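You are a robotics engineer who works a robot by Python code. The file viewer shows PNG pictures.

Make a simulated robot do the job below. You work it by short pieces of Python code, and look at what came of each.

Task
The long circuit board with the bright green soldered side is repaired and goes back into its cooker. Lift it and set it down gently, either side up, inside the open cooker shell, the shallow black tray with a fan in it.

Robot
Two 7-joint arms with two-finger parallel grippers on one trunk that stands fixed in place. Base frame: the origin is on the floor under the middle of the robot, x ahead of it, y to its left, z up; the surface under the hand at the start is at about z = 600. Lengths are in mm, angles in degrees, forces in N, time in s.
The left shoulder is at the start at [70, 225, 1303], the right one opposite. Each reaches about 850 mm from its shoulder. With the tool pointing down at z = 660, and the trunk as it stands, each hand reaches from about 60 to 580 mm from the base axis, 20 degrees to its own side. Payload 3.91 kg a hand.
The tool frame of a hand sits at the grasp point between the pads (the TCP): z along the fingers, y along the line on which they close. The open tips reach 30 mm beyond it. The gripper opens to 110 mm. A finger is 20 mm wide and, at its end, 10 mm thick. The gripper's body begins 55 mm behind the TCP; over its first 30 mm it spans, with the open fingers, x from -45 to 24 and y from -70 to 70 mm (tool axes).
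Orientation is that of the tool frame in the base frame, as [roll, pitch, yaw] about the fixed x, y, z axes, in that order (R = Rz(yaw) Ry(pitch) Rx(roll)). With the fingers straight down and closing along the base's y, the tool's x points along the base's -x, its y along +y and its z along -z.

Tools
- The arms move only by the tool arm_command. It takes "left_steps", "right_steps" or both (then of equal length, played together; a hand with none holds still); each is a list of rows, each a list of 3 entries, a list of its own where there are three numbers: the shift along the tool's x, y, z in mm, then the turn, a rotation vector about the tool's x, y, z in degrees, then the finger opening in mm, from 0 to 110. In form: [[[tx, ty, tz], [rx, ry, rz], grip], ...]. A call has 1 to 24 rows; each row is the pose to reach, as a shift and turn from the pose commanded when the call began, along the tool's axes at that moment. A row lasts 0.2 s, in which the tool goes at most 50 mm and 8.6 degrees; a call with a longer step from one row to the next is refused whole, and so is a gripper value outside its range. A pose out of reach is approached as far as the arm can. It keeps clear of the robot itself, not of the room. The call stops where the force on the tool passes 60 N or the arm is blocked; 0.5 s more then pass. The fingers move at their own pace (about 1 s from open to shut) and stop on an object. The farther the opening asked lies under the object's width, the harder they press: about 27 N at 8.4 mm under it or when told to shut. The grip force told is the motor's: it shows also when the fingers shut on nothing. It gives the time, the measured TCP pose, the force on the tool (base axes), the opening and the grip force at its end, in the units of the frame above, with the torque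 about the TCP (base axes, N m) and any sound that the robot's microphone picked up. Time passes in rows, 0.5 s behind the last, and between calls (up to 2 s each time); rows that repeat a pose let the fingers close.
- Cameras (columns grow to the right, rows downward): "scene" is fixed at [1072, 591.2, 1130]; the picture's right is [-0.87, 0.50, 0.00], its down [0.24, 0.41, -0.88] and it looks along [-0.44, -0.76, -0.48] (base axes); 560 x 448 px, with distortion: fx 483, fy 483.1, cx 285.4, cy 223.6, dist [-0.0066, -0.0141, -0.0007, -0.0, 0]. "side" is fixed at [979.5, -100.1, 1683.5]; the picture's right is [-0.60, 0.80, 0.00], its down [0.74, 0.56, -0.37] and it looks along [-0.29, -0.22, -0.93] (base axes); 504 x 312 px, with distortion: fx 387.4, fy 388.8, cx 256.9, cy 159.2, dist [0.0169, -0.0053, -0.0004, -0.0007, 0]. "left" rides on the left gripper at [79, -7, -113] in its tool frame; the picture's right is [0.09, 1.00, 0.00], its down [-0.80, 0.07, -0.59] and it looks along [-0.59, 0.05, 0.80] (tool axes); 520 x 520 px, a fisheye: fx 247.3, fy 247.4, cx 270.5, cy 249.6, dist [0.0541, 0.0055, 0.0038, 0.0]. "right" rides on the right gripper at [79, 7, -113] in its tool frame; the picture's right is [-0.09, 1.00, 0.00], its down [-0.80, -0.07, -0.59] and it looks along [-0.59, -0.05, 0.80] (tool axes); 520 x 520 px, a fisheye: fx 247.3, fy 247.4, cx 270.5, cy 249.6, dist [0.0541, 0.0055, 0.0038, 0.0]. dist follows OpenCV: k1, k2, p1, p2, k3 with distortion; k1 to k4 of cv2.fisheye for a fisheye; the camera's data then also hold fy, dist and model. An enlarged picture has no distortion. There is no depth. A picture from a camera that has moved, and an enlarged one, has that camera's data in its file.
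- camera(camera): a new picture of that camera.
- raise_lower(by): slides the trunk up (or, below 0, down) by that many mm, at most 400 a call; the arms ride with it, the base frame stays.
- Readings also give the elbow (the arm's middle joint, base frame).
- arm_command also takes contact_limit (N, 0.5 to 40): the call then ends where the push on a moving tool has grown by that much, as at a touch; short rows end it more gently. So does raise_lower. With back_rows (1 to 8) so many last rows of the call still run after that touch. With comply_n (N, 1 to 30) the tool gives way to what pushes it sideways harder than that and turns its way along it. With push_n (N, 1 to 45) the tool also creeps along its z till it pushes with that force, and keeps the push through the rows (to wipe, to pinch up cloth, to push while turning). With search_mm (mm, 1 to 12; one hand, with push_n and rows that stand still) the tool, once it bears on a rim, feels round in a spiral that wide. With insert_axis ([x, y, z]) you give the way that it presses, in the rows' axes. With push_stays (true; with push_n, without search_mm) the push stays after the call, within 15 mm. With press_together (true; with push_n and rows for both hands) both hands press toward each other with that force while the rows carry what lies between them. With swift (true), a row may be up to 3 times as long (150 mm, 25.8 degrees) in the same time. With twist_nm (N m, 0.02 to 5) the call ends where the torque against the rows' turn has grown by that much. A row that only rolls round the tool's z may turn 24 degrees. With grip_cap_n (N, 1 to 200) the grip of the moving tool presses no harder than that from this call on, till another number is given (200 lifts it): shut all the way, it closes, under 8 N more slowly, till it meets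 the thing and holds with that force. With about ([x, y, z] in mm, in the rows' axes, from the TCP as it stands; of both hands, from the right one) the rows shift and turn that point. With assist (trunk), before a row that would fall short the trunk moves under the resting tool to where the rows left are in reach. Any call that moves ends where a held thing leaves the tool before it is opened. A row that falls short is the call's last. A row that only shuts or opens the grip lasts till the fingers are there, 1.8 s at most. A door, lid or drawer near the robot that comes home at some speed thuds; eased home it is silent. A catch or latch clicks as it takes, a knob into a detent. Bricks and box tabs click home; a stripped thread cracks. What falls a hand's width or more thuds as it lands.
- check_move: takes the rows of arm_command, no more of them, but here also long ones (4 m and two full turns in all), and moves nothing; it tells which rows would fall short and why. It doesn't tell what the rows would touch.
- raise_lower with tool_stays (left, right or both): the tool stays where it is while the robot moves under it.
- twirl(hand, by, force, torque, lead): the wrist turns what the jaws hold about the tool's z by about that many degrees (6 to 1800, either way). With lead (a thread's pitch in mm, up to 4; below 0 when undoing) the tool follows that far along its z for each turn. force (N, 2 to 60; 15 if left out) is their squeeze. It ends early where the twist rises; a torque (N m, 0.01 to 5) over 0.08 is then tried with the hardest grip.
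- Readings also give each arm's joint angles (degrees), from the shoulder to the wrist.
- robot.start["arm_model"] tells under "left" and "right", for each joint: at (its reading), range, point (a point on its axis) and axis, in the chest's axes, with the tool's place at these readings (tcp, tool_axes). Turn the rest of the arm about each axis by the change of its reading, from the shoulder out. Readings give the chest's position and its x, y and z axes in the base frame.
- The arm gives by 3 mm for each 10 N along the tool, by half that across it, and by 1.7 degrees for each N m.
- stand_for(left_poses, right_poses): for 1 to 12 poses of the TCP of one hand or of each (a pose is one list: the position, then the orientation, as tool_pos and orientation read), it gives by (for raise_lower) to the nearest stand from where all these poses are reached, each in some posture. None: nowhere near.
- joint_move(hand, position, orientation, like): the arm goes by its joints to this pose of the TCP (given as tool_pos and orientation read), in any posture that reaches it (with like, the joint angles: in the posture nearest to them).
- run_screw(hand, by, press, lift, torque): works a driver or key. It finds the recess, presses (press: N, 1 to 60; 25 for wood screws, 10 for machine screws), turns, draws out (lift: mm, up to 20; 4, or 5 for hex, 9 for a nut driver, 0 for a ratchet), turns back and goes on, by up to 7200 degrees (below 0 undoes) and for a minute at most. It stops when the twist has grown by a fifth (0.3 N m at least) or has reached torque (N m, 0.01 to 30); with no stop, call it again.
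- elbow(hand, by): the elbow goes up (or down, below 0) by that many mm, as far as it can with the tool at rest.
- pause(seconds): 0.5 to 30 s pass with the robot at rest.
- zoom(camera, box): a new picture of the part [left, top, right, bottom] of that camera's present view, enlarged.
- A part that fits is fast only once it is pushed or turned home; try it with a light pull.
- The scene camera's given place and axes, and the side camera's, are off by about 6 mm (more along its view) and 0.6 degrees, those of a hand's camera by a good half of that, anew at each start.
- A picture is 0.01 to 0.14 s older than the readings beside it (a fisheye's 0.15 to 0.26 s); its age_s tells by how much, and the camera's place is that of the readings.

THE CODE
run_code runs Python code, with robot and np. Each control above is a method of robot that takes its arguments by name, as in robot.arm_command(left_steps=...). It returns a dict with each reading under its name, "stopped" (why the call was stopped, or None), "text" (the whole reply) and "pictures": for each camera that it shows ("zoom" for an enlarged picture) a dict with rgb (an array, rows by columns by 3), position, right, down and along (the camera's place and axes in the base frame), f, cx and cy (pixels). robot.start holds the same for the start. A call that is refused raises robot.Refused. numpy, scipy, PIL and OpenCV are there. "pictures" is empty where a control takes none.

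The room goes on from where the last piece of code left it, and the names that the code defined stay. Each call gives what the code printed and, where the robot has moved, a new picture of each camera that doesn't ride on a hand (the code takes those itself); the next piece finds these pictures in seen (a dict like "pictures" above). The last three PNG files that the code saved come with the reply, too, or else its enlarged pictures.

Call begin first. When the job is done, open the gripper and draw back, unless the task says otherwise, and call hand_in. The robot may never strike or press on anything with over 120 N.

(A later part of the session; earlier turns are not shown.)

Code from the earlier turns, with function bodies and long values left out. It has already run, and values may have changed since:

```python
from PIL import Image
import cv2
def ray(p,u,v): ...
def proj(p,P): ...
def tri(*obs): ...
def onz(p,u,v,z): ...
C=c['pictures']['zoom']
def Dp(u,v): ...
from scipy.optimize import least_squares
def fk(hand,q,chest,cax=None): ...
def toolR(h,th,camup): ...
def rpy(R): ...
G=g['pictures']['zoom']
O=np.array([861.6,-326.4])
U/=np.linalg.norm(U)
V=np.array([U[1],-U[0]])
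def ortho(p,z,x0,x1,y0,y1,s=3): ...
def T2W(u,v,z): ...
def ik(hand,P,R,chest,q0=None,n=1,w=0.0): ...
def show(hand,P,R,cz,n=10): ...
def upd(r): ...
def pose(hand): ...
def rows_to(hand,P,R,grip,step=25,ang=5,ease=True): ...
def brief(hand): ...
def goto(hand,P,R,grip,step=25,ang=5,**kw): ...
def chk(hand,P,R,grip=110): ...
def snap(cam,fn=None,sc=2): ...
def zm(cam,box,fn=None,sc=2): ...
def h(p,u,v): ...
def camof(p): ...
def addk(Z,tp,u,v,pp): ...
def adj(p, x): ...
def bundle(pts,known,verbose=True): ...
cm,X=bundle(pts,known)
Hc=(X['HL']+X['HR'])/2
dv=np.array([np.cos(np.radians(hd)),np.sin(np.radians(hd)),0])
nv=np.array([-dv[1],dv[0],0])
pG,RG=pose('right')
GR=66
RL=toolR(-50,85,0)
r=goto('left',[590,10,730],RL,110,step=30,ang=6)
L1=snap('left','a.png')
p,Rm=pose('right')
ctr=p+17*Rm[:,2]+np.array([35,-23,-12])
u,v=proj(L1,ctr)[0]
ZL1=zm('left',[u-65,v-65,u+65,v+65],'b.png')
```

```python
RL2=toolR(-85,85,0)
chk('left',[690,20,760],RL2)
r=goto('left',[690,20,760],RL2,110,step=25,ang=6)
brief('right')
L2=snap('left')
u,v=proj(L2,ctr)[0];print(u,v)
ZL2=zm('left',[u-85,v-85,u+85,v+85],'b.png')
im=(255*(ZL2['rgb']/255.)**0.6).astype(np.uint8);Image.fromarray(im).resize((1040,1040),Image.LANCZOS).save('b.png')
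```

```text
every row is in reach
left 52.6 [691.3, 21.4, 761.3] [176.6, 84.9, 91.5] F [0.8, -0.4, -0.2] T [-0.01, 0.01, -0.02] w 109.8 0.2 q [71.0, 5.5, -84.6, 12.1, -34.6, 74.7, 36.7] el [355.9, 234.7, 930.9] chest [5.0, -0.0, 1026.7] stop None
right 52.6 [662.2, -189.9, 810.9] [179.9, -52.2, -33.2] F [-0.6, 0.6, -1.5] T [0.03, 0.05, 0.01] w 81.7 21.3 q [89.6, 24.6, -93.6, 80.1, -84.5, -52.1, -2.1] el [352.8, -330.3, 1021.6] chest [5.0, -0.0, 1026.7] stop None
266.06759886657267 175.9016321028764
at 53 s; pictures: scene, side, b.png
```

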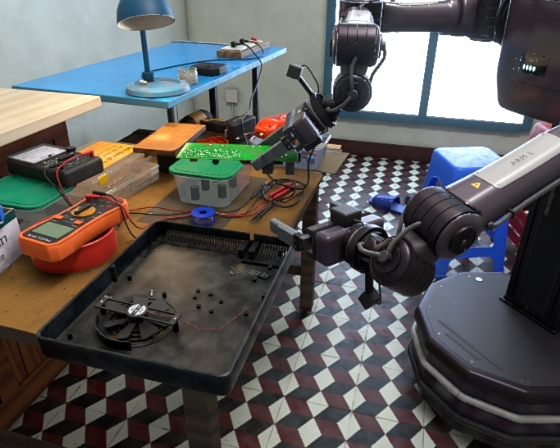

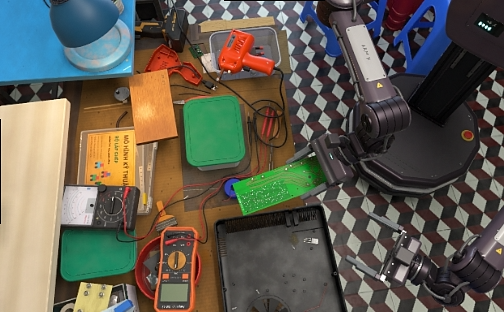

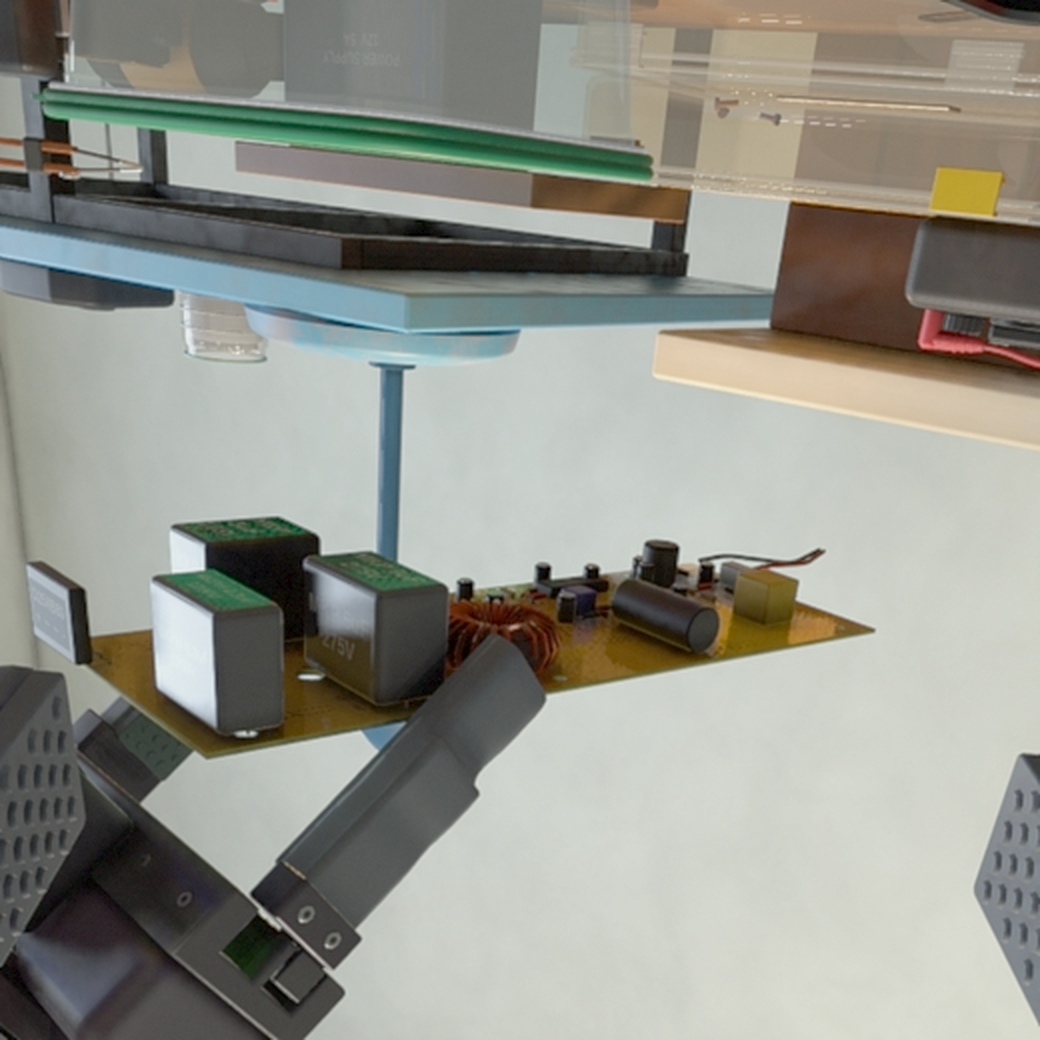

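```python
# board frame: s along, n left, z up from top face; fixed in tool frame
Mb=np.stack([dv,nv,[0,0,1.]],1);Ob=Hc.copy();Ob[2]=716.7
Mt=RG.T@Mb;Ot=RG.T@(Ob-pG);Ot[1]=0
def b2w(b,p,Rm): return p+(Ot+np.atleast_2d(b)@Mt.T)@Rm.T
def w2b(w,p,Rm): return ((np.atleast_2d(w)-p)@Rm-Ot)@Mt
p,Rm=pose('right')
def fixcam(Z,obs):
    def res(x):
        q=adj(Z,x)
        return np.concatenate([(proj(q,b2w(b,p,Rm))[0]-np.array(h(Z,u,v)[1:]))/0.8 for b,u,v in obs]+[x/[2.5,2.5,3,.4,.4,.4]])
    s=least_squares(res,np.zeros(6));print(s.x.round(2),s.cost);return adj(Z,s.x)
K1=fixcam(ZL1,[((0,41,-1.6),480,886),((226,41,-1.6),868,521)])
K2=fixcam(ZL2,[((0,41,-1.6),210,753),((226,41,-1.6),875,629)])
for n,a1,a2 in [('A s0 n+',(478,703),(218,612)),('A s1 n+',(514,674),(281,604)),('A s0 n-',(292,672),(152,577)),('B s0 n+',(573,627),(377,592)),('B s1 n+',(614,598),(447,585)),('B s0 n-',(402,597),(305,558)),('C s0 n+',(262,598),(205,543)),('C s1 n+',(355,553),(319,536)),('C s1 n-',(255,534),(280,517)),('yel s0 n+',(773,492),(767,584)),('yel s1 n+',(788,482),(798,580)),('yel s0 n-',(722,486),(735,573)),('buzz',(593,463),(661,544)),('cyl end',(762,570),(703,631)),('lead',(728,431),(824,551))]:
    P,e=tri(h(K1,*a1),h(K2,*a2));print(n,w2b(P,p,Rm).round(1),e)
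```

```text
[ 3.76 -2.37  4.12 -0.08 -0.01 -0.12] 2.834388172007332
[ 2.72 -1.57 -0.26  0.04  0.4   0.36] 1.7589071575131325
A s0 n+ [[  4.6  39.  -30.7]] [0.1, 0.1]
A s1 n+ [[ 19.6  37.8 -30.2]] [0.1, 0.1]
A s0 n- [[  4.7   6.7 -29.9]] [0.1, 0.1]
B s0 n+ [[ 44.1  37.1 -30.2]] [0.1, 0.1]
B s1 n+ [[ 63.6  36.6 -29.5]] [0.3, 0.3]
B s0 n- [[ 44.6   4.1 -29.8]] [0.4, 0.4]
C s0 n+ [[ 27.1 -12.6 -31.5]] [0.1, 0.1]
C s1 n+ [[ 58.7 -13.3 -30.5]] [0.1, 0.1]
C s1 n- [[ 59.2 -34.4 -30.5]] [0.3, 0.3]
yel s0 n+ [[189.1  25.7 -15.8]] [0.3, 0.3]
yel s1 n+ [[204.1  24.8 -14.9]] [0.1, 0.1]
yel s0 n- [[188.9  12.5 -15.5]] [0.0, 0.0]
buzz [[190.7 -23.1 -15.7]] [0.5, 0.5]
cyl end [[153.5  35.6  -8.2]] [0.1, 0.1]
lead [[259.5 -11.2 -10.7]] [0.4, 0.4]
at 53 s; pictures: none, as the robot has not moved
```

```python
r=goto('left',[590,130,770],toolR(-45,70,0),110,step=25,ang=6)
r=goto('left',[520,300,800],toolR(0,55,0),110,step=30,ang=6)
Ga=adj(G,cm['side']);Ca=adj(C,cm['scene'])
# convert old ortho readings to calibrated world
def fixuv(u,v,z): 
    px=proj(G,T2W(u,v,610))[0];return onz(Ga,px[0],px[1],z)[:2]
def uvof(P): return np.array([(P[:2]-O)@U,(P[:2]-O)@V])
def tri2(us,vs,uc,vc):
    a=proj(G,T2W(us,vs,610))[0];b=proj(C,T2W(uc,vc,610))[0];return tri((Ga,*a),(Ca,*b))
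feat={'p1':(160,163.5,159.5,153),'p2':(186,167.5,185.5,157.5),'p3':(162.5,183,161.5,173),'p4':(211.5,182,211,170),'pT':(246,105.5,246.5,92.5),'pR':(262.5,59.5,263.5,46),'pF':(110.5,195,104,176.5),'pL':(24.3,165.5,14,144),'scr':(199,99,200,90),'scr2':(83,191,79,178),'tr':(259,88,260,77),'leg':(230,85,231,77),'stain':(204,75,204,68),'rib':(203,55,203,41),'tallR':(295.5,179.5,279,135)}
FT={}
for k,v in feat.items():
    P,e=tri2(*v);FT[k]=P;print(k,P,uvof(P).round(1),e)
Image.fromarray(ortho(Ga,606,-30,330,-30,270)).save('a.png')
```

```text
left 55.3 [586.8, 130.5, 770.3] [-178.8, 70.1, 135.9] F [0.9, -1.2, -0.6] T [-0.01, 0.0, -0.02] w 109.8 0.1 q [13.6, 36.4, -14.6, 103.6, -41.8, -9.8, 42.8] el [147.0, 400.9, 791.9] chest [5.7, 0.4, 1024.5] stop None
left 57.5 [519.1, 299.6, 798.9] [-180.0, 55.4, -179.9] F [-0.4, 0.3, -0.5] T [0.0, -0.02, 0.02] w 109.8 0.0 q [-7.2, 45.6, 9.4, 128.2, -46.0, -49.7, 77.0] el [64.3, 441.4, 815.6] chest [5.3, 0.7, 1024.5] stop None
p1 [857.1 -98.5 609. ] [163.5 158.8] [0.3, 0.3]
p2 [841.8 -77.2 609.2] [189.4 163.2] [0.0, 0.0]
p3 [869.4 -82.9 609.2] [165.8 178.5] [0.1, 0.1]
p4 [833.8 -48.8 611.1] [215.1 177.7] [0.5, 0.5]
pT [755.2 -78.6 611. ] [249.9 101.2] [0.4, 0.4]
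pR [710.9 -99.5 610.9] [266.7  55.2] [0.2, 0.2]
pF [ 914.8 -111.1  615.5] [113.7 190.4] [0.5, 0.5]
pL [ 955.1 -192.7  616.5] [ 27.6 160.8] [0.3, 0.3]
scr [ 783.8 -116.7  607.6] [202.8  94.3] [0.1, 0.1]
scr2 [ 931.5 -133.6  610.8] [ 86.  186.2] [0.2, 0.2]
tr [733.7 -81.9 609.7] [262.9  83.8] [0.1, 0.1]
leg [ 752.2 -104.7  607.4] [233.7  80.6] [0.6, 0.6]
stain [ 764.  -130.5  606.7] [207.2  70.6] [1.2, 1.2]
rib [ 749.8 -144.9  610.4] [207.1  50.3] [0.3, 0.3]
tallR [778.    6.1 638.7] [293.3 177.5] [0.2, 0.2]
at 57 s; pictures: scene, side, a.png
```

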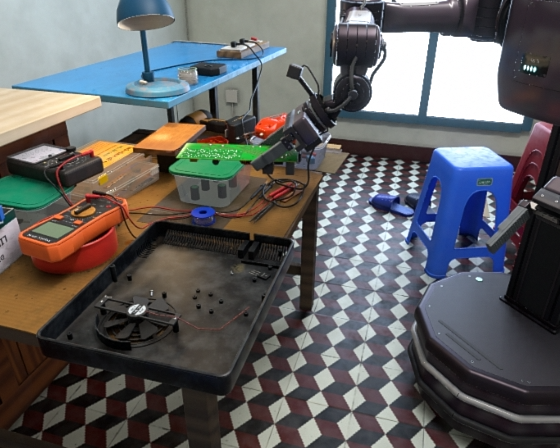

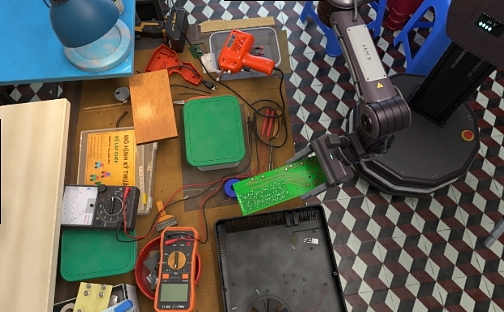

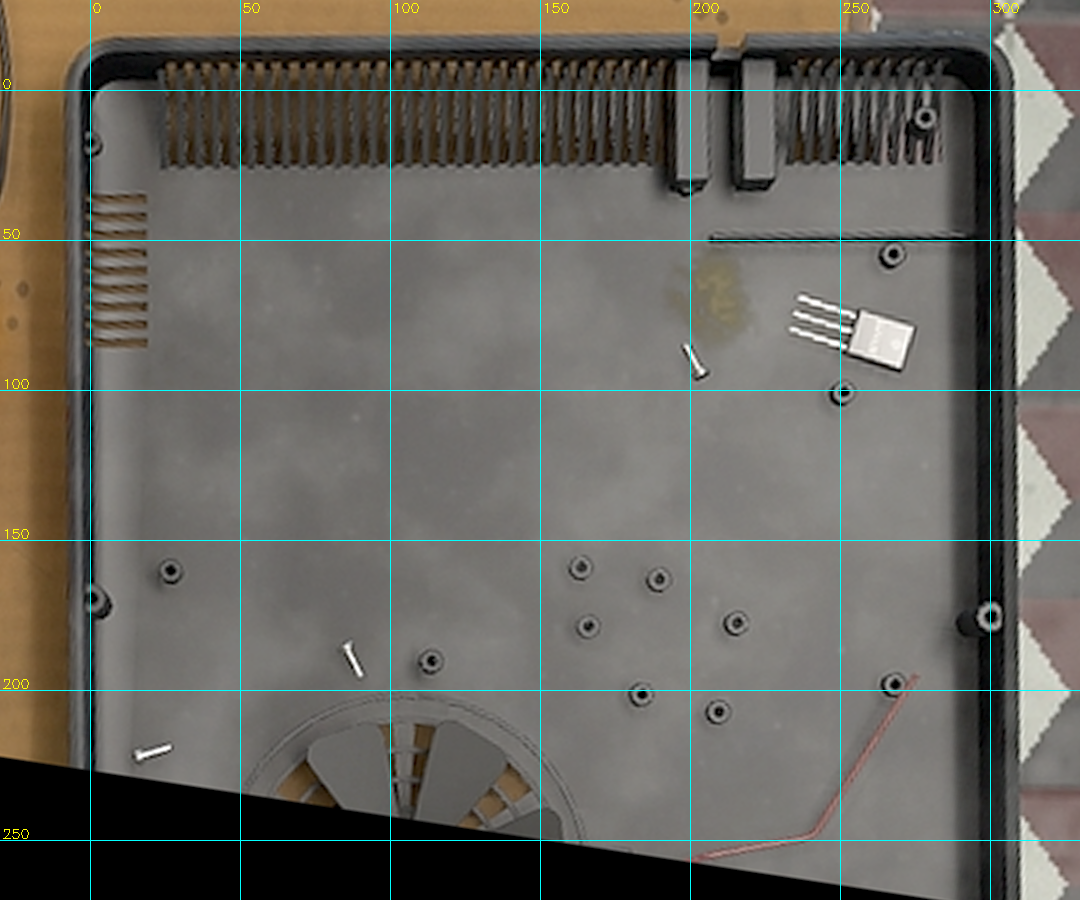

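```python
ZF=605.;TILT=6.0
def boardpose(u0,v0,hd,tilt=TILT,dz=0):
    a=np.radians(hd);t=np.radians(tilt)
    d=np.array([np.cos(a)*np.cos(t),np.sin(a)*np.cos(t),-np.sin(t)]);n=np.array([-np.sin(a),np.cos(a),0]);M=np.stack([d,n,np.cross(d,n)],1)
    o=T2W(u0,v0,0);o[2]=ZF+dz-(M@np.array([63.6,0,-30]))[2]
    return o,M
def toolfor(o,M):
    R=M@Mt.T;return o-R@Ot,R
parts={'A':(4,20,6,39,-30),'B':(44,64,4,37,-30),'C':(27,59,-35,-12,-30),'rect':(-9,-3,-41,-18,-22),'tor':(75,113,0,38,-17),'cyl':(147,161,3,37,-15),'yel':(188,205,11,27,-15.5),'buz':(184,198,-30,-16,-15.5),'pcb':(0,226,-41,41,-2),'small':(100,222,-38,20,-11),'lead':(226,261,-28,-8,-12),'f+':(62,88,41,58,-18),'f-':(62,88,-58,-41,-18)}
obst=[(163.5,158.8,4,5),(189.4,163.2,4,5),(165.8,178.5,4,5),(215.1,177.7,4,6),(184,201.5,4,6),(209,207,4,6),(250,101.2,4,6.5),(266.7,55.2,4,6.5),(113.7,190.4,4,11),(27.6,160.8,4,12),(3,171,5,33),(293,177.5,5,33),(268,198,4,7),
 (203,94,2.5,4),(200,88,2,3),(86,186,2.5,5),(89,193,2,3),(263,84,12,5),(236,70,1.5,2.5),(235,75,1.5,2.5),(234,80,1.5,2.5),(243,82,2,2.5),(250,84,2,2.5),(17,221,2.5,4),(25,219,2,3)]
obst+=[(u,50,1,5.5) for u in range(207,292,5)]+[(u,30,4,25) for u in (198,204,218,225)]+[(3,v,1,32) for v in range(0,260,4)]+[(288,v,1,32) for v in range(0,260,4)]
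obst+=[(106+58*np.cos(a),259+58*np.sin(a),1,3) for a in np.linspace(0,6.28,60)]+[(106+50*np.cos(a),259+50*np.sin(a),1,24) for a in np.linspace(0,6.28,60)]
ob=np.array(obst,float);OW=np.array([T2W(u,v,ZF+hh) for u,v,_,hh in obst])
def score(u0,v0,hd):
    o,M=boardpose(u0,v0,hd);b=(OW-o)@M;best=(99,'')
    for k,(s0,s1,n0,n1,z) in parts.items():
        dx=np.maximum(np.maximum(s0-b[:,0],b[:,0]-s1),0);dy=np.maximum(np.maximum(n0-b[:,1],b[:,1]-n1),0)
        dd=np.hypot(dx,dy)-ob[:,2];gap=z-b[:,2]
        dd=np.where(gap>2,99,dd);i=dd.argmin()
        if dd[i]<best[0]: best=(round(dd[i],1),k,ob[i,:2].round().tolist())
    P,R=toolfor(o,M);W=P-190*R[:,2]
    return best,round(np.hypot(W[0]-70,W[1]+225),1)
res=[]
for hd_ in np.arange(-45,-14,2.):
    rr=[]
    for u0 in range(235,285,2):
        for v0 in range(60,150,2):
            b,re=score(u0,v0,hd_)
            if re<655: rr.append((b[0],re,u0,v0,b))
    rr.sort(key=lambda t:(-t[0],t[1]));print(hd_,rr[:2])
```

```text
-45.0 [(np.float64(-1.0), np.float64(637.0), 239, 70, (np.float64(-1.0), 'C', [207.0, 50.0])), (np.float64(-1.0), np.float64(638.0), 237, 70, (np.float64(-1.0), 'C', [207.0, 50.0]))]
-43.0 [(np.float64(-1.0), np.float64(632.8), 239, 68, (np.float64(-1.0), 'C', [207.0, 50.0])), (np.float64(-1.0), np.float64(633.8), 237, 68, (np.float64(-1.0), 'C', [207.0, 50.0]))]
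-41.0 [(np.float64(-1.0), np.float64(629.6), 237, 66, (np.float64(-1.0), 'C', [207.0, 50.0])), (np.float64(-1.0), np.float64(631.4), 237, 68, (np.float64(-1.0), 'C', [207.0, 50.0]))]
-39.0 [(np.float64(-1.0), np.float64(627.3), 237, 66, (np.float64(-1.0), 'C', [207.0, 50.0])), (np.float64(-1.0), np.float64(628.3), 235, 66, (np.float64(-1.0), 'C', [207.0, 50.0]))]
-37.0 [(np.float64(1.2), np.float64(654.1), 269, 116, (np.float64(1.2), 'C', [243.0, 82.0])), (np.float64(0.5), np.float64(653.3), 271, 116, (np.float64(0.5), 'C', [243.0, 82.0]))]
-35.0 [(np.float64(2.4), np.float64(654.5), 271, 120, (np.float64(2.4), 'C', [250.0, 101.0])), (np.float64(2.2), np.float64(653.6), 269, 118, (np.float64(2.2), 'lead', [3.0, 136.0]))]
-33.0 [(np.float64(1.9), np.float64(645.9), 269, 112, (np.float64(1.9), 'C', [234.0, 80.0])), (np.float64(0.8), np.float64(647.7), 269, 114, (np.float64(0.8), 'lead', [28.0, 161.0]))]
-31.0 [(np.float64(-1.0), np.float64(617.9), 235, 64, (np.float64(-1.0), 'B', [200.0, 88.0])), (np.float64(-1.0), np.float64(629.4), 243, 82, (np.float64(-1.0), 'lead', [3.0, 112.0]))]
-29.0 [(np.float64(-1.1), np.float64(629.1), 243, 84, (np.float64(-1.1), 'A', [250.0, 101.0])), (np.float64(-1.1), np.float64(630.8), 243, 86, (np.float64(-1.1), 'pcb', [28.0, 161.0]))]
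-27.0 [(np.float64(-1.0), np.float64(624.7), 241, 80, (np.float64(-1.0), 'A', [250.0, 101.0])), (np.float64(-1.2), np.float64(628.9), 243, 86, (np.float64(-1.2), 'C', [200.0, 88.0]))]
-25.0 [(np.float64(-1.2), np.float64(624.6), 241, 82, (np.float64(-1.2), 'pcb', [28.0, 161.0])), (np.float64(-1.6), np.float64(618.0), 237, 72, (np.float64(-1.6), 'pcb', [28.0, 161.0]))]
-23.0 [(np.float64(-1.7), np.float64(620.4), 239, 78, (np.float64(-1.7), 'pcb', [28.0, 161.0])), (np.float64(-1.9), np.float64(616.3), 237, 72, (np.float64(-1.9), 'A', [250.0, 101.0]))]
-21.0 [(np.float64(-2.3), np.float64(599.8), 281, 80, (np.float64(-2.3), 'A', [263.0, 84.0])), (np.float64(-2.3), np.float64(616.3), 237, 74, (np.float64(-2.3), 'lead', [3.0, 171.0]))]
-19.0 [(np.float64(-2.5), np.float64(600.7), 241, 60, (np.float64(-2.5), 'B', [203.0, 94.0])), (np.float64(-2.5), np.float64(601.8), 239, 60, (np.float64(-2.5), 'B', [203.0, 94.0]))]
-17.0 [(np.float64(-2.9), np.float64(608.4), 267, 86, (np.float64(-2.9), 'small', [114.0, 190.0])), (np.float64(-2.9), np.float64(627.0), 247, 96, (np.float64(-2.9), 'A', [250.0, 101.0]))]
-15.0 [(np.float64(-2.5), np.float64(621.7), 241, 88, (np.float64(-2.5), 'C', [203.0, 94.0])), (np.float64(-2.6), np.float64(622.4), 243, 90, (np.float64(-2.6), 'A', [250.0, 101.0]))]
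at 57 s; pictures: none, as the robot has not moved
```

```python
ob[(ob[:,2]==1)&(ob[:,0]==3),0]=0
for i in range(len(ob)):
    if 233<ob[i,0]<251 and 68<ob[i,1]<86: ob[i,3]=1.5
OW=np.array([T2W(u,v,ZF+hh) for u,v,_,hh in ob])
for hd_ in np.arange(-40,-30,1.):
  out=[]
  for lim in (648,652,657):
    rr=[]
    for u0 in np.arange(258,280,1.):
        for v0 in np.arange(106,130,1.):
            b,re=score(u0,v0,hd_)
            if re<lim: rr.append((float(b[0]),float(re),float(u0),float(v0),b[1],b[2]))
    rr.sort(key=lambda t:(-t[0],t[1]));out.append(rr[0] if rr else None)
  print(hd_,out)
def draw(u0,v0,hd_,fn):
    im=ortho(Ga,606,-30,330,-30,270);o,M=boardpose(u0,v0,hd_)
    for k,(s0,s1,n0,n1,z) in parts.items():
        c=np.array([[s0,n0,z],[s1,n0,z],[s1,n1,z],[s0,n1,z]])@M.T+o
        q=np.array([(uvof(x)+30)*3 for x in c]).astype(np.int32)
        cv2.polylines(im,[q],True,(0,255,0) if k=='pcb' else (255,60,60),1)
    Image.fromarray(im).save(fn)
draw(269,116,-35,'a.png')
o,M=boardpose(269,116,-35);Pp,Rp=toolfor(o,M);print(Pp,rpy(Rp))
for cz in (720,760,800,840):
    print(cz,end='');show('right',Pp,Rp,cz,n=5)
print(robot.stand_for(right_poses=[[*Pp.tolist(),*rpy(Rp)],[*(Pp+[0,0,50]).tolist(),*rpy(Rp)]])['text'])
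```

```text
-40.0 [(-1.5, 647.9, 271.0, 106.0, 'C', [235.0, 75.0]), (-1.0, 651.8, 262.0, 106.0, 'lead', [0.0, 100.0]), (1.3, 656.9, 269.0, 115.0, 'C', [234.0, 80.0])]
-39.0 [(-1.5, 646.2, 272.0, 106.0, 'C', [235.0, 75.0]), (-0.9, 651.6, 272.0, 112.0, 'C', [234.0, 80.0]), (2.5, 656.5, 269.0, 116.0, 'C', [250.0, 101.0])]
-38.0 [(-1.5, 645.0, 272.0, 106.0, 'C', [234.0, 80.0]), (0.5, 651.8, 271.0, 113.0, 'C', [250.0, 101.0]), (3.4, 656.7, 268.0, 117.0, 'C', [203.0, 94.0])]
-37.0 [(-0.0, 647.4, 264.0, 106.0, 'lead', [0.0, 116.0]), (1.9, 651.9, 270.0, 114.0, 'C', [250.0, 101.0]), (3.5, 656.8, 269.0, 119.0, 'C', [250.0, 101.0])]
-36.0 [(1.0, 645.7, 265.0, 106.0, 'C', [203.0, 94.0]), (2.4, 651.2, 269.0, 114.0, 'C', [234.0, 80.0]), (3.4, 653.0, 269.0, 116.0, 'C', [250.0, 101.0])]
-35.0 [(1.1, 646.8, 266.0, 109.0, 'C', [203.0, 94.0]), (3.1, 650.9, 269.0, 115.0, 'C', [203.0, 94.0]), (3.3, 655.0, 270.0, 120.0, 'lead', [28.0, 161.0])]
-34.0 [(2.5, 647.5, 270.0, 113.0, 'C', [250.0, 101.0]), (3.0, 650.2, 270.0, 116.0, 'lead', [28.0, 161.0]), (3.0, 650.2, 270.0, 116.0, 'lead', [28.0, 161.0])]
-33.0 [(2.1, 645.5, 270.0, 112.0, 'C', [234.0, 80.0]), (2.1, 645.5, 270.0, 112.0, 'C', [234.0, 80.0]), (2.1, 645.5, 270.0, 112.0, 'C', [234.0, 80.0])]
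-32.0 [(1.4, 640.3, 267.0, 106.0, 'C', [203.0, 94.0]), (1.4, 640.3, 267.0, 106.0, 'C', [203.0, 94.0]), (1.4, 640.3, 267.0, 106.0, 'C', [203.0, 94.0])]
-31.0 [(0.5, 639.2, 267.0, 106.0, 'lead', [28.0, 161.0]), (0.5, 639.2, 267.0, 106.0, 'lead', [28.0, 161.0]), (0.5, 639.2, 267.0, 106.0, 'lead', [28.0, 161.0])]
[797.24266566 -86.35971241 644.93426806] [-179.73, -46.2, -35.18]
720   0.0 [102. -22. 133.  11.  26.  61.  85.] elbow [ 350. -126.  765.]
   0.0 [  87.  -11.  -41.   22.  -11.  -79. -109.] elbow [ 363. -157.  718.]
760   0.0 [  83.   -9.  -44.   24.  -13.  -77. -105.] elbow [ 363. -163.  737.]
800   0.0 [ 94. -22. 124.  10.  30.  55.  95.] elbow [ 354. -128.  808.]
   0.0 [  79.   -9.  -47.   24.  -12.  -74. -103.] elbow [ 361. -164.  759.]
840   0.0 [ 89. -22. 123.   9.  25.  54.  93.] elbow [ 354. -128.  826.]
by: None
at 57 s; pictures: scene, side, a.png
```

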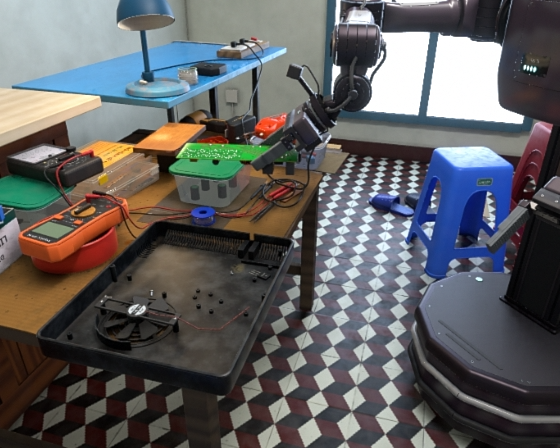

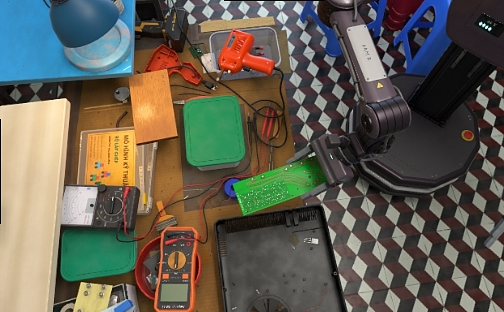

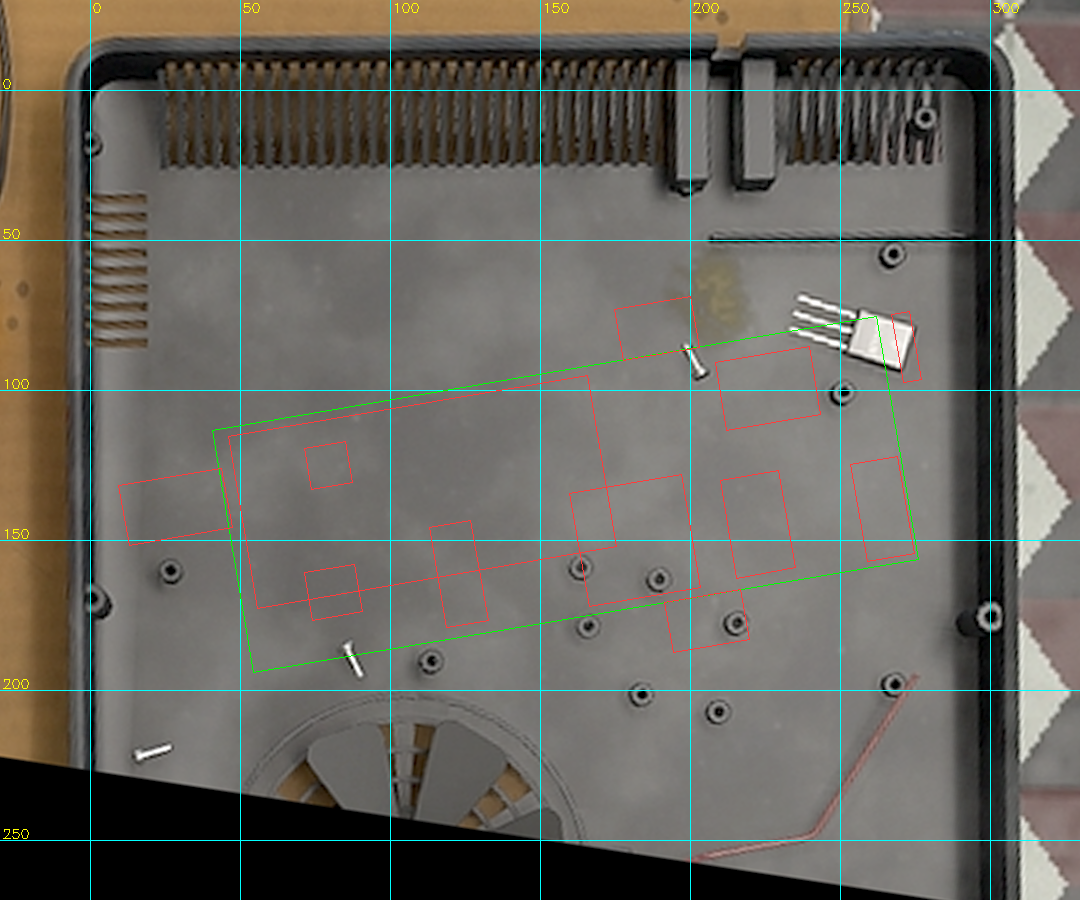

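```python
o,M=boardpose(269,115.5,-35);Pp,Rp=toolfor(o,M)
chk('right',[745,-125,790],Rp,GR)
r=goto('right',[745,-125,790],Rp,GR,step=14,ang=2)
r=upd(robot.raise_lower(by=-60));brief('right')
r=upd(robot.raise_lower(by=-165,tool_stays='right'));brief('right');brief('left')
print(r['text'][-400:])
for dz in (55,20,0,-5):
    chk('right',Pp+[0,0,dz],Rp,GR)
```

```text
every row is in reach
right 60.1 [744.7, -124.2, 788.5] [-179.7, -46.2, -34.9] F [-0.2, 0.9, -1.8] T [-0.02, 0.06, -0.02] w 81.7 21.4 q [89.1, 2.0, -96.1, 40.0, -69.0, -39.7, -22.4] el [371.5, -216.5, 1019.3] chest [5.0, 2.1, 1022.1] stop None
right 61.4 [743.5, -123.2, 730.5] [-179.8, -46.2, -35.0] F [-0.6, -0.4, -2.3] T [0.02, 0.04, -0.01] w 81.7 21.0 q [88.9, 1.9, -95.7, 39.7, -69.0, -40.1, -22.6] el [371.0, -213.5, 957.0] chest [4.6, 0.7, 965.1] stop None
right 64.6 [743.8, -124.9, 729.3] [-179.8, -46.1, -35.1] F [0.5, 0.6, -1.8] T [0.03, 0.02, -0.01] w 81.7 21.4 q [103.6, -2.4, -88.0, 30.5, -82.2, -36.5, -28.0] el [359.5, -192.1, 871.7] chest [3.2, 1.2, 801.3] stop None
left 64.6 [519.5, 299.0, 575.7] [180.0, 55.3, -179.6] F [-0.5, -0.7, -0.1] T [-0.01, 0.01, 0.0] w 109.8 0.1 q [-6.9, 45.7, 9.0, 128.4, -46.1, -50.4, 77.6] el [64.9, 441.4, 591.4] chest [3.2, 1.2, 801.3] stop None
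 [-179.8, -46.1, -35.1]
right_contact_force: [0.5, 0.6, -1.8]
right_torque: [0.03, 0.02, -0.01]
right_width: 81.7
right_finger_force: 21.4
right_joint angles: [103.6, -2.4, -88.0, 30.5, -82.2, -36.5, -28.0]
right_elbow: [359.5, -192.1, 871.7]
trunk travel left (down, up): [-296.0, 644.0]
chest position: [3.2, 1.2, 801.3]
chest axes: [[1.0, 0.0, -0.0044], [0.0, 1.0, -0.0014], [0.0044, 0.0014, 1.0]]
every row is in reach
every row is in reach
every row is in reach
every row is in reach
at 65 s; pictures: scene, side
```

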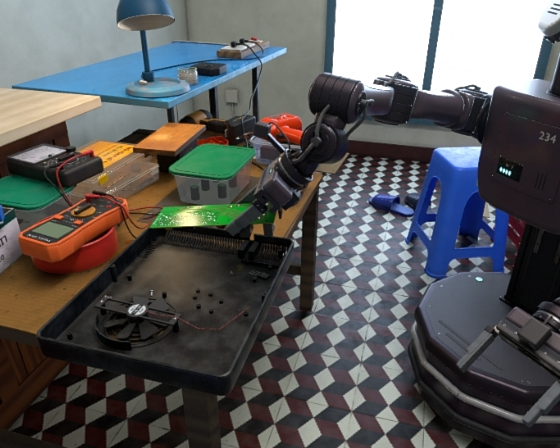

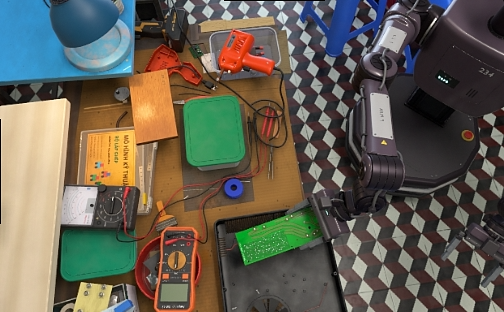

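```python
r=goto('right',Pp+[0,0,48],Rp,GR,step=8,ang=2)
print([l for l in r['text'].split('\n') if 'reach' in l or 'sound' in l])
def overlay(cam,box,fn,gam=0.75):
    Z=zm(cam,box);Za=adj(Z,cm[cam]);p,Rm=pose('right')
    im=np.array(Image.fromarray((255*(Z['rgb']/255.)**gam).astype(np.uint8)).resize((Z['rgb'].shape[1]*2,Z['rgb'].shape[0]*2),Image.LANCZOS))
    cs=proj(Za,b2w([[0,41,0],[226,41,0],[226,-41,0],[0,-41,0]],p,Rm))*2+.5
    for q in cs: cv2.circle(im,(int(round(q[0])),int(round(q[1]))),4,(255,0,255),1)
    for k in ('p1','p2','p4','pT','pF','pL','scr','scr2'):
        q=proj(Za,FT[k])[0]*2+.5;cv2.circle(im,(int(round(q[0])),int(round(q[1]))),3,(255,255,0),1)
    Image.fromarray(im).save(fn);print(cs.round());return Za
ZS=overlay('side',[210,205,350,300],'a.png')
ZC=overlay('scene',[120,205,290,330],'b.png')
ZR=overlay('right',[130,50,430,300],'c.png',0.6)
```

```text
right 67.7 [796.8, -86.5, 692.6] [-179.6, -46.2, -35.2] F [1.0, 0.1, -2.5] T [0.05, 0.1, 0.03] w 81.7 21.1 q [94.6, -15.3, -53.0, 3.9, -36.9, -63.7, -81.6] el [352.2, -131.0, 835.3] chest [3.3, 1.4, 801.0] stop None
[]
[[836. 387.]
 [272. 589.]
 [207. 377.]
 [755. 181.]]
[[906. 394.]
 [ 55. 423.]
 [164. 265.]
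 [949. 233.]]
[[ 320. 1043.]
 [ 337.  291.]
 [ 595.  261.]
 [ 701. 1027.]]
at 68 s; pictures: scene, side, a.png, b.png, c.png
```

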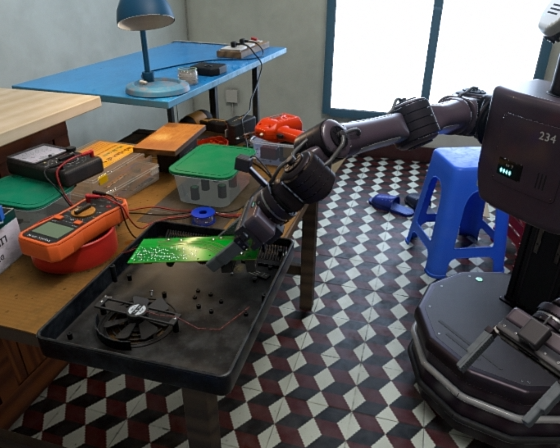

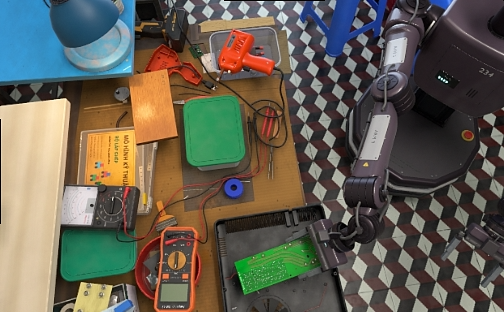

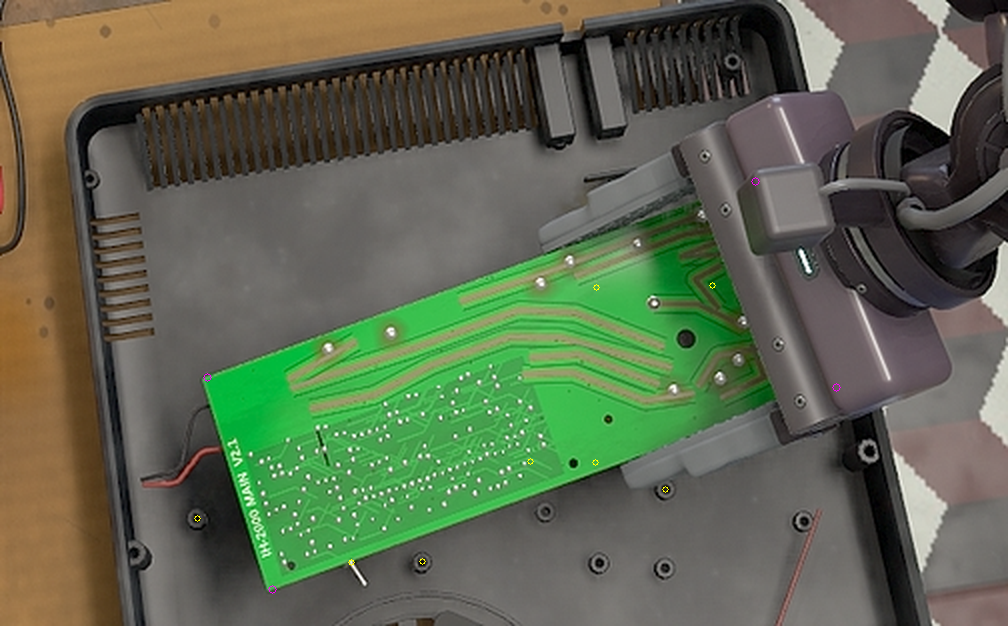

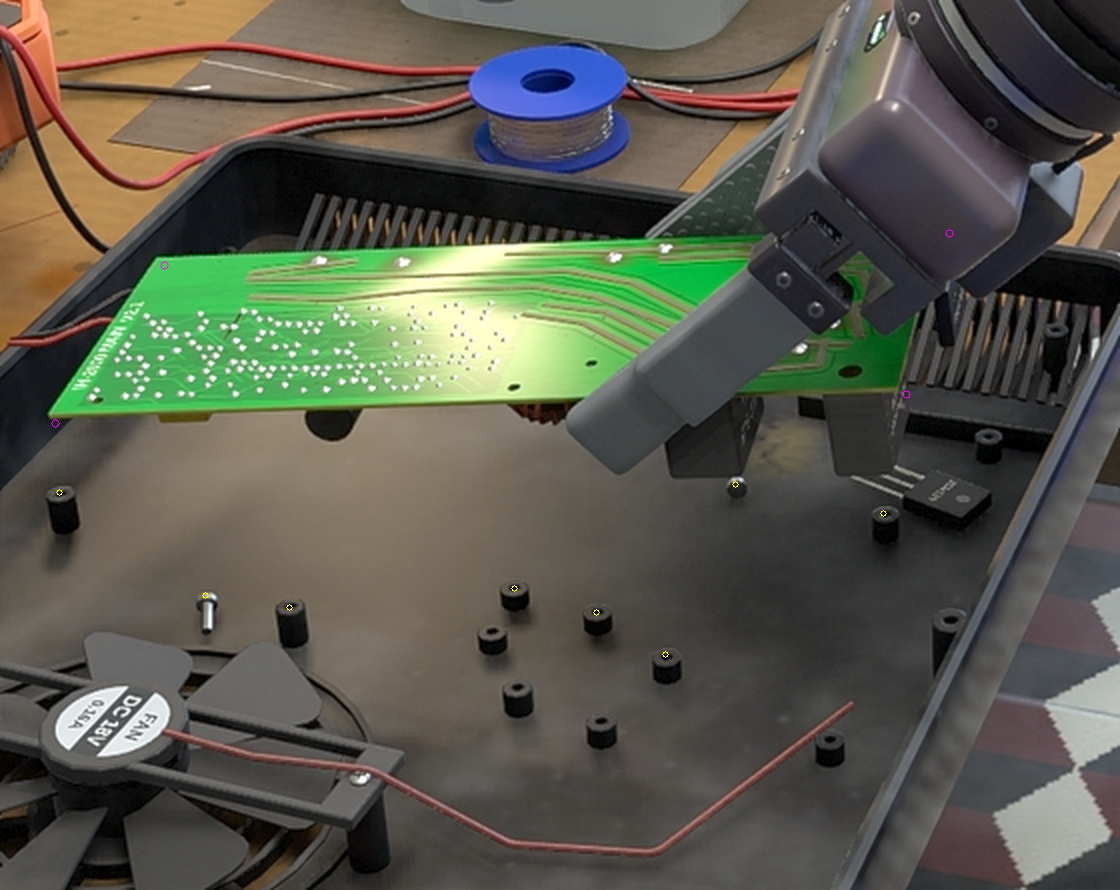

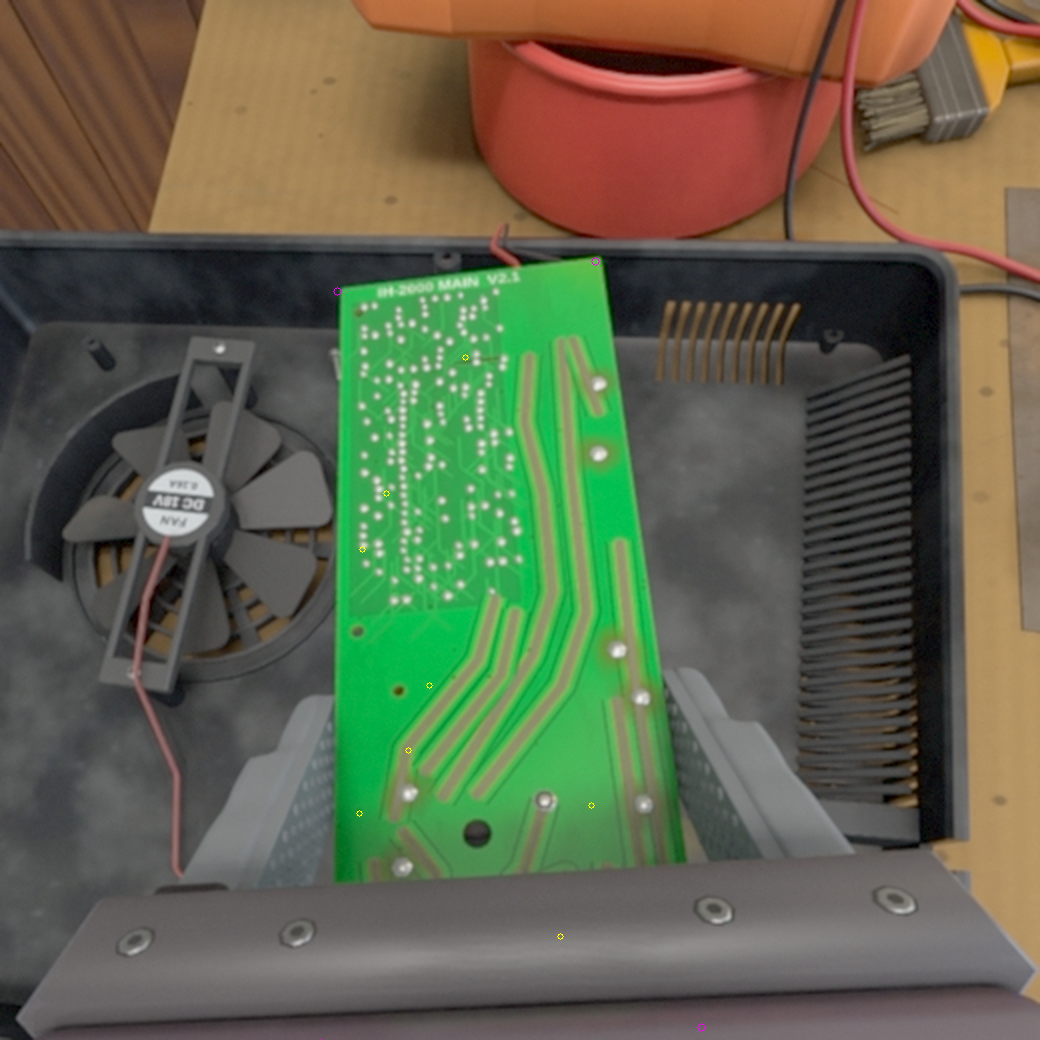

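```python
r=goto('right',Pp+[0,0,8],Rp,GR,step=3,ang=2,contact_limit=3)
print([l for l in r['text'].split('\n') if 'reach' in l or 'sound' in l])
r=upd(robot.pause(seconds=1.5));brief('right')
ZS=overlay('side',[210,205,350,300],'a.png')
ZC=overlay('scene',[115,225,285,335],'b.png')
```

```text
right 70.8 [797.3, -85.3, 654.2] [-179.7, -46.1, -35.4] F [-0.3, 0.5, -2.2] T [0.03, 0.05, -0.01] w 81.7 21.1 q [85.6, -10.2, -51.3, 17.2, -30.9, -69.8, -84.6] el [358.9, -157.0, 790.3] chest [3.4, 1.3, 801.1] stop None
[]
right 72.3 [797.3, -85.6, 654.6] [-179.7, -46.1, -35.5] F [-0.1, 0.6, -1.6] T [0.05, 0.03, 0.03] w 81.7 21.8 q [85.6, -10.2, -51.3, 17.3, -30.9, -69.8, -84.6] el [358.9, -157.0, 790.3] chest [3.3, 1.3, 801.1] stop None
[[820. 402.]
 [274. 593.]
 [213. 388.]
 [744. 203.]]
[[941. 439.]
 [109. 461.]
 [216. 296.]
 [984. 270.]]
at 72 s; pictures: scene, side, a.png, b.png
```

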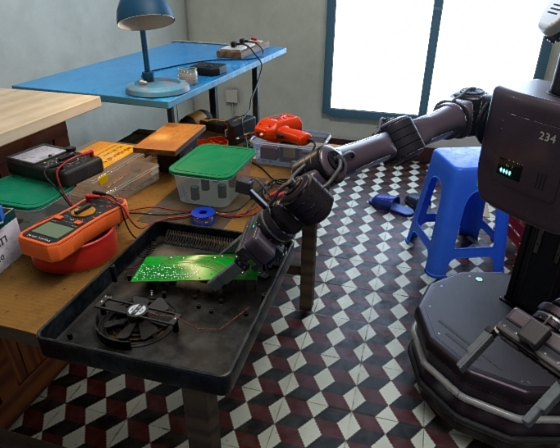

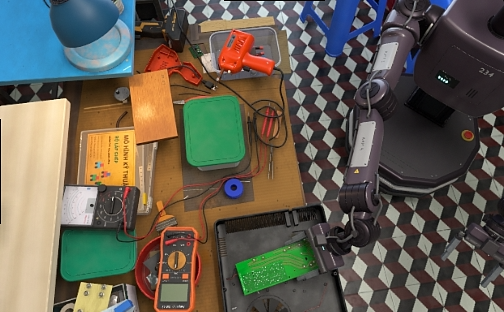

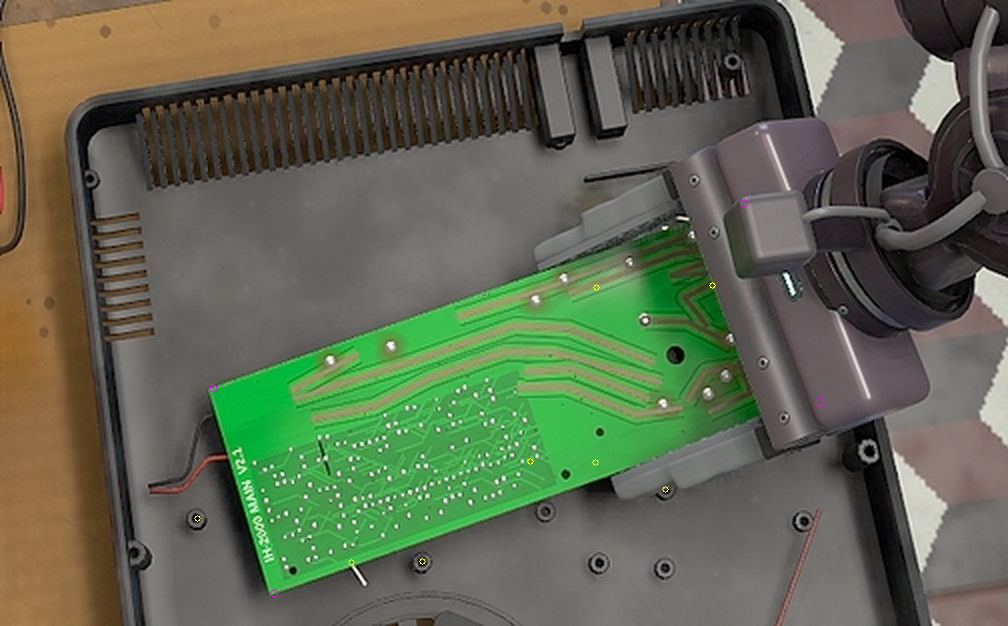

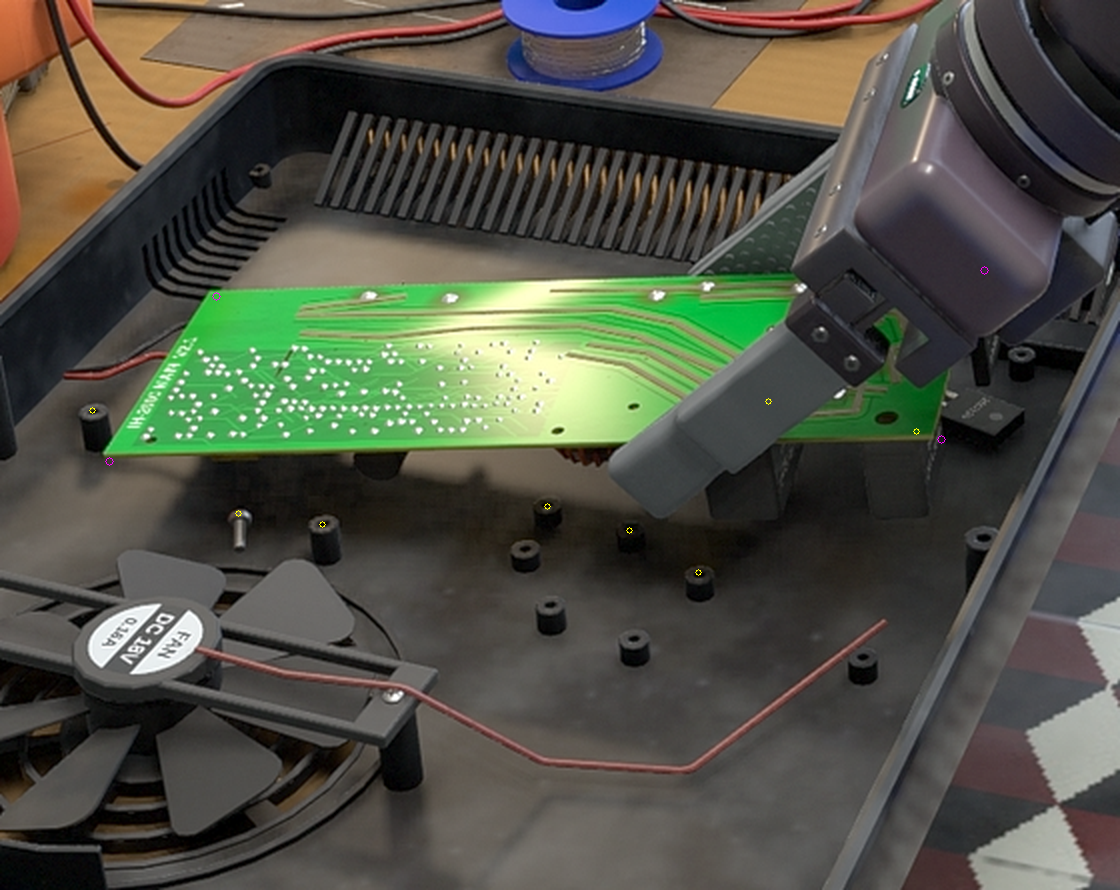

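```python
def down(d,step,lim,grip=66):
    p,Rm=pose('right');n=int(round(d/step))
    rows=[[(Rm.T@np.array([0,0,-step*k])).tolist(),[0,0,0],grip] for k in range(1,n+1)]
    r=upd(robot.arm_command(right_steps=rows,contact_limit=lim));brief('right')
    print([l for l in r['text'].split('\n') if 'reach' in l or 'sound' in l or 'touch' in l])
    r=upd(robot.pause(seconds=1));brief('right')
down(14,0.6,2.5)
ZS=overlay('side',[210,205,350,300],'a.png')
ZC=overlay('scene',[115,225,285,335],'b.png')
Z9=zm('right',[150,60,420,300],'c.png')
```

```text
right 77.5 [798.3, -85.4, 641.1] [-179.9, -46.6, -35.4] F [0.0, -0.2, -0.6] T [-0.16, -0.16, -0.05] w 81.7 21.1 q [84.4, -10.0, -52.9, 17.6, -30.1, -68.9, -83.9] el [358.1, -158.0, 785.6] chest [3.1, 1.4, 801.1] stop stopped in row 23 (right hand): the force on the tool changed by as much as was asked; the commanded pose now lies on the row's line, as far along as the tool got
[]
right 78.5 [797.7, -86.2, 640.7] [-179.9, -46.6, -35.3] F [0.6, 0.3, 0.0] T [-0.1, -0.22, 0.01] w 81.7 21.6 q [84.1, -9.5, -53.0, 18.6, -30.9, -69.2, -83.2] el [362.9, -159.0, 782.5] chest [3.2, 1.3, 801.1] stop None
[[812. 406.]
 [273. 595.]
 [212. 392.]
 [737. 209.]]
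[[940. 484.]
 [113. 499.]
 [219. 331.]
 [983. 312.]]
at 79 s; pictures: scene, side, a.png, b.png, c.png
```

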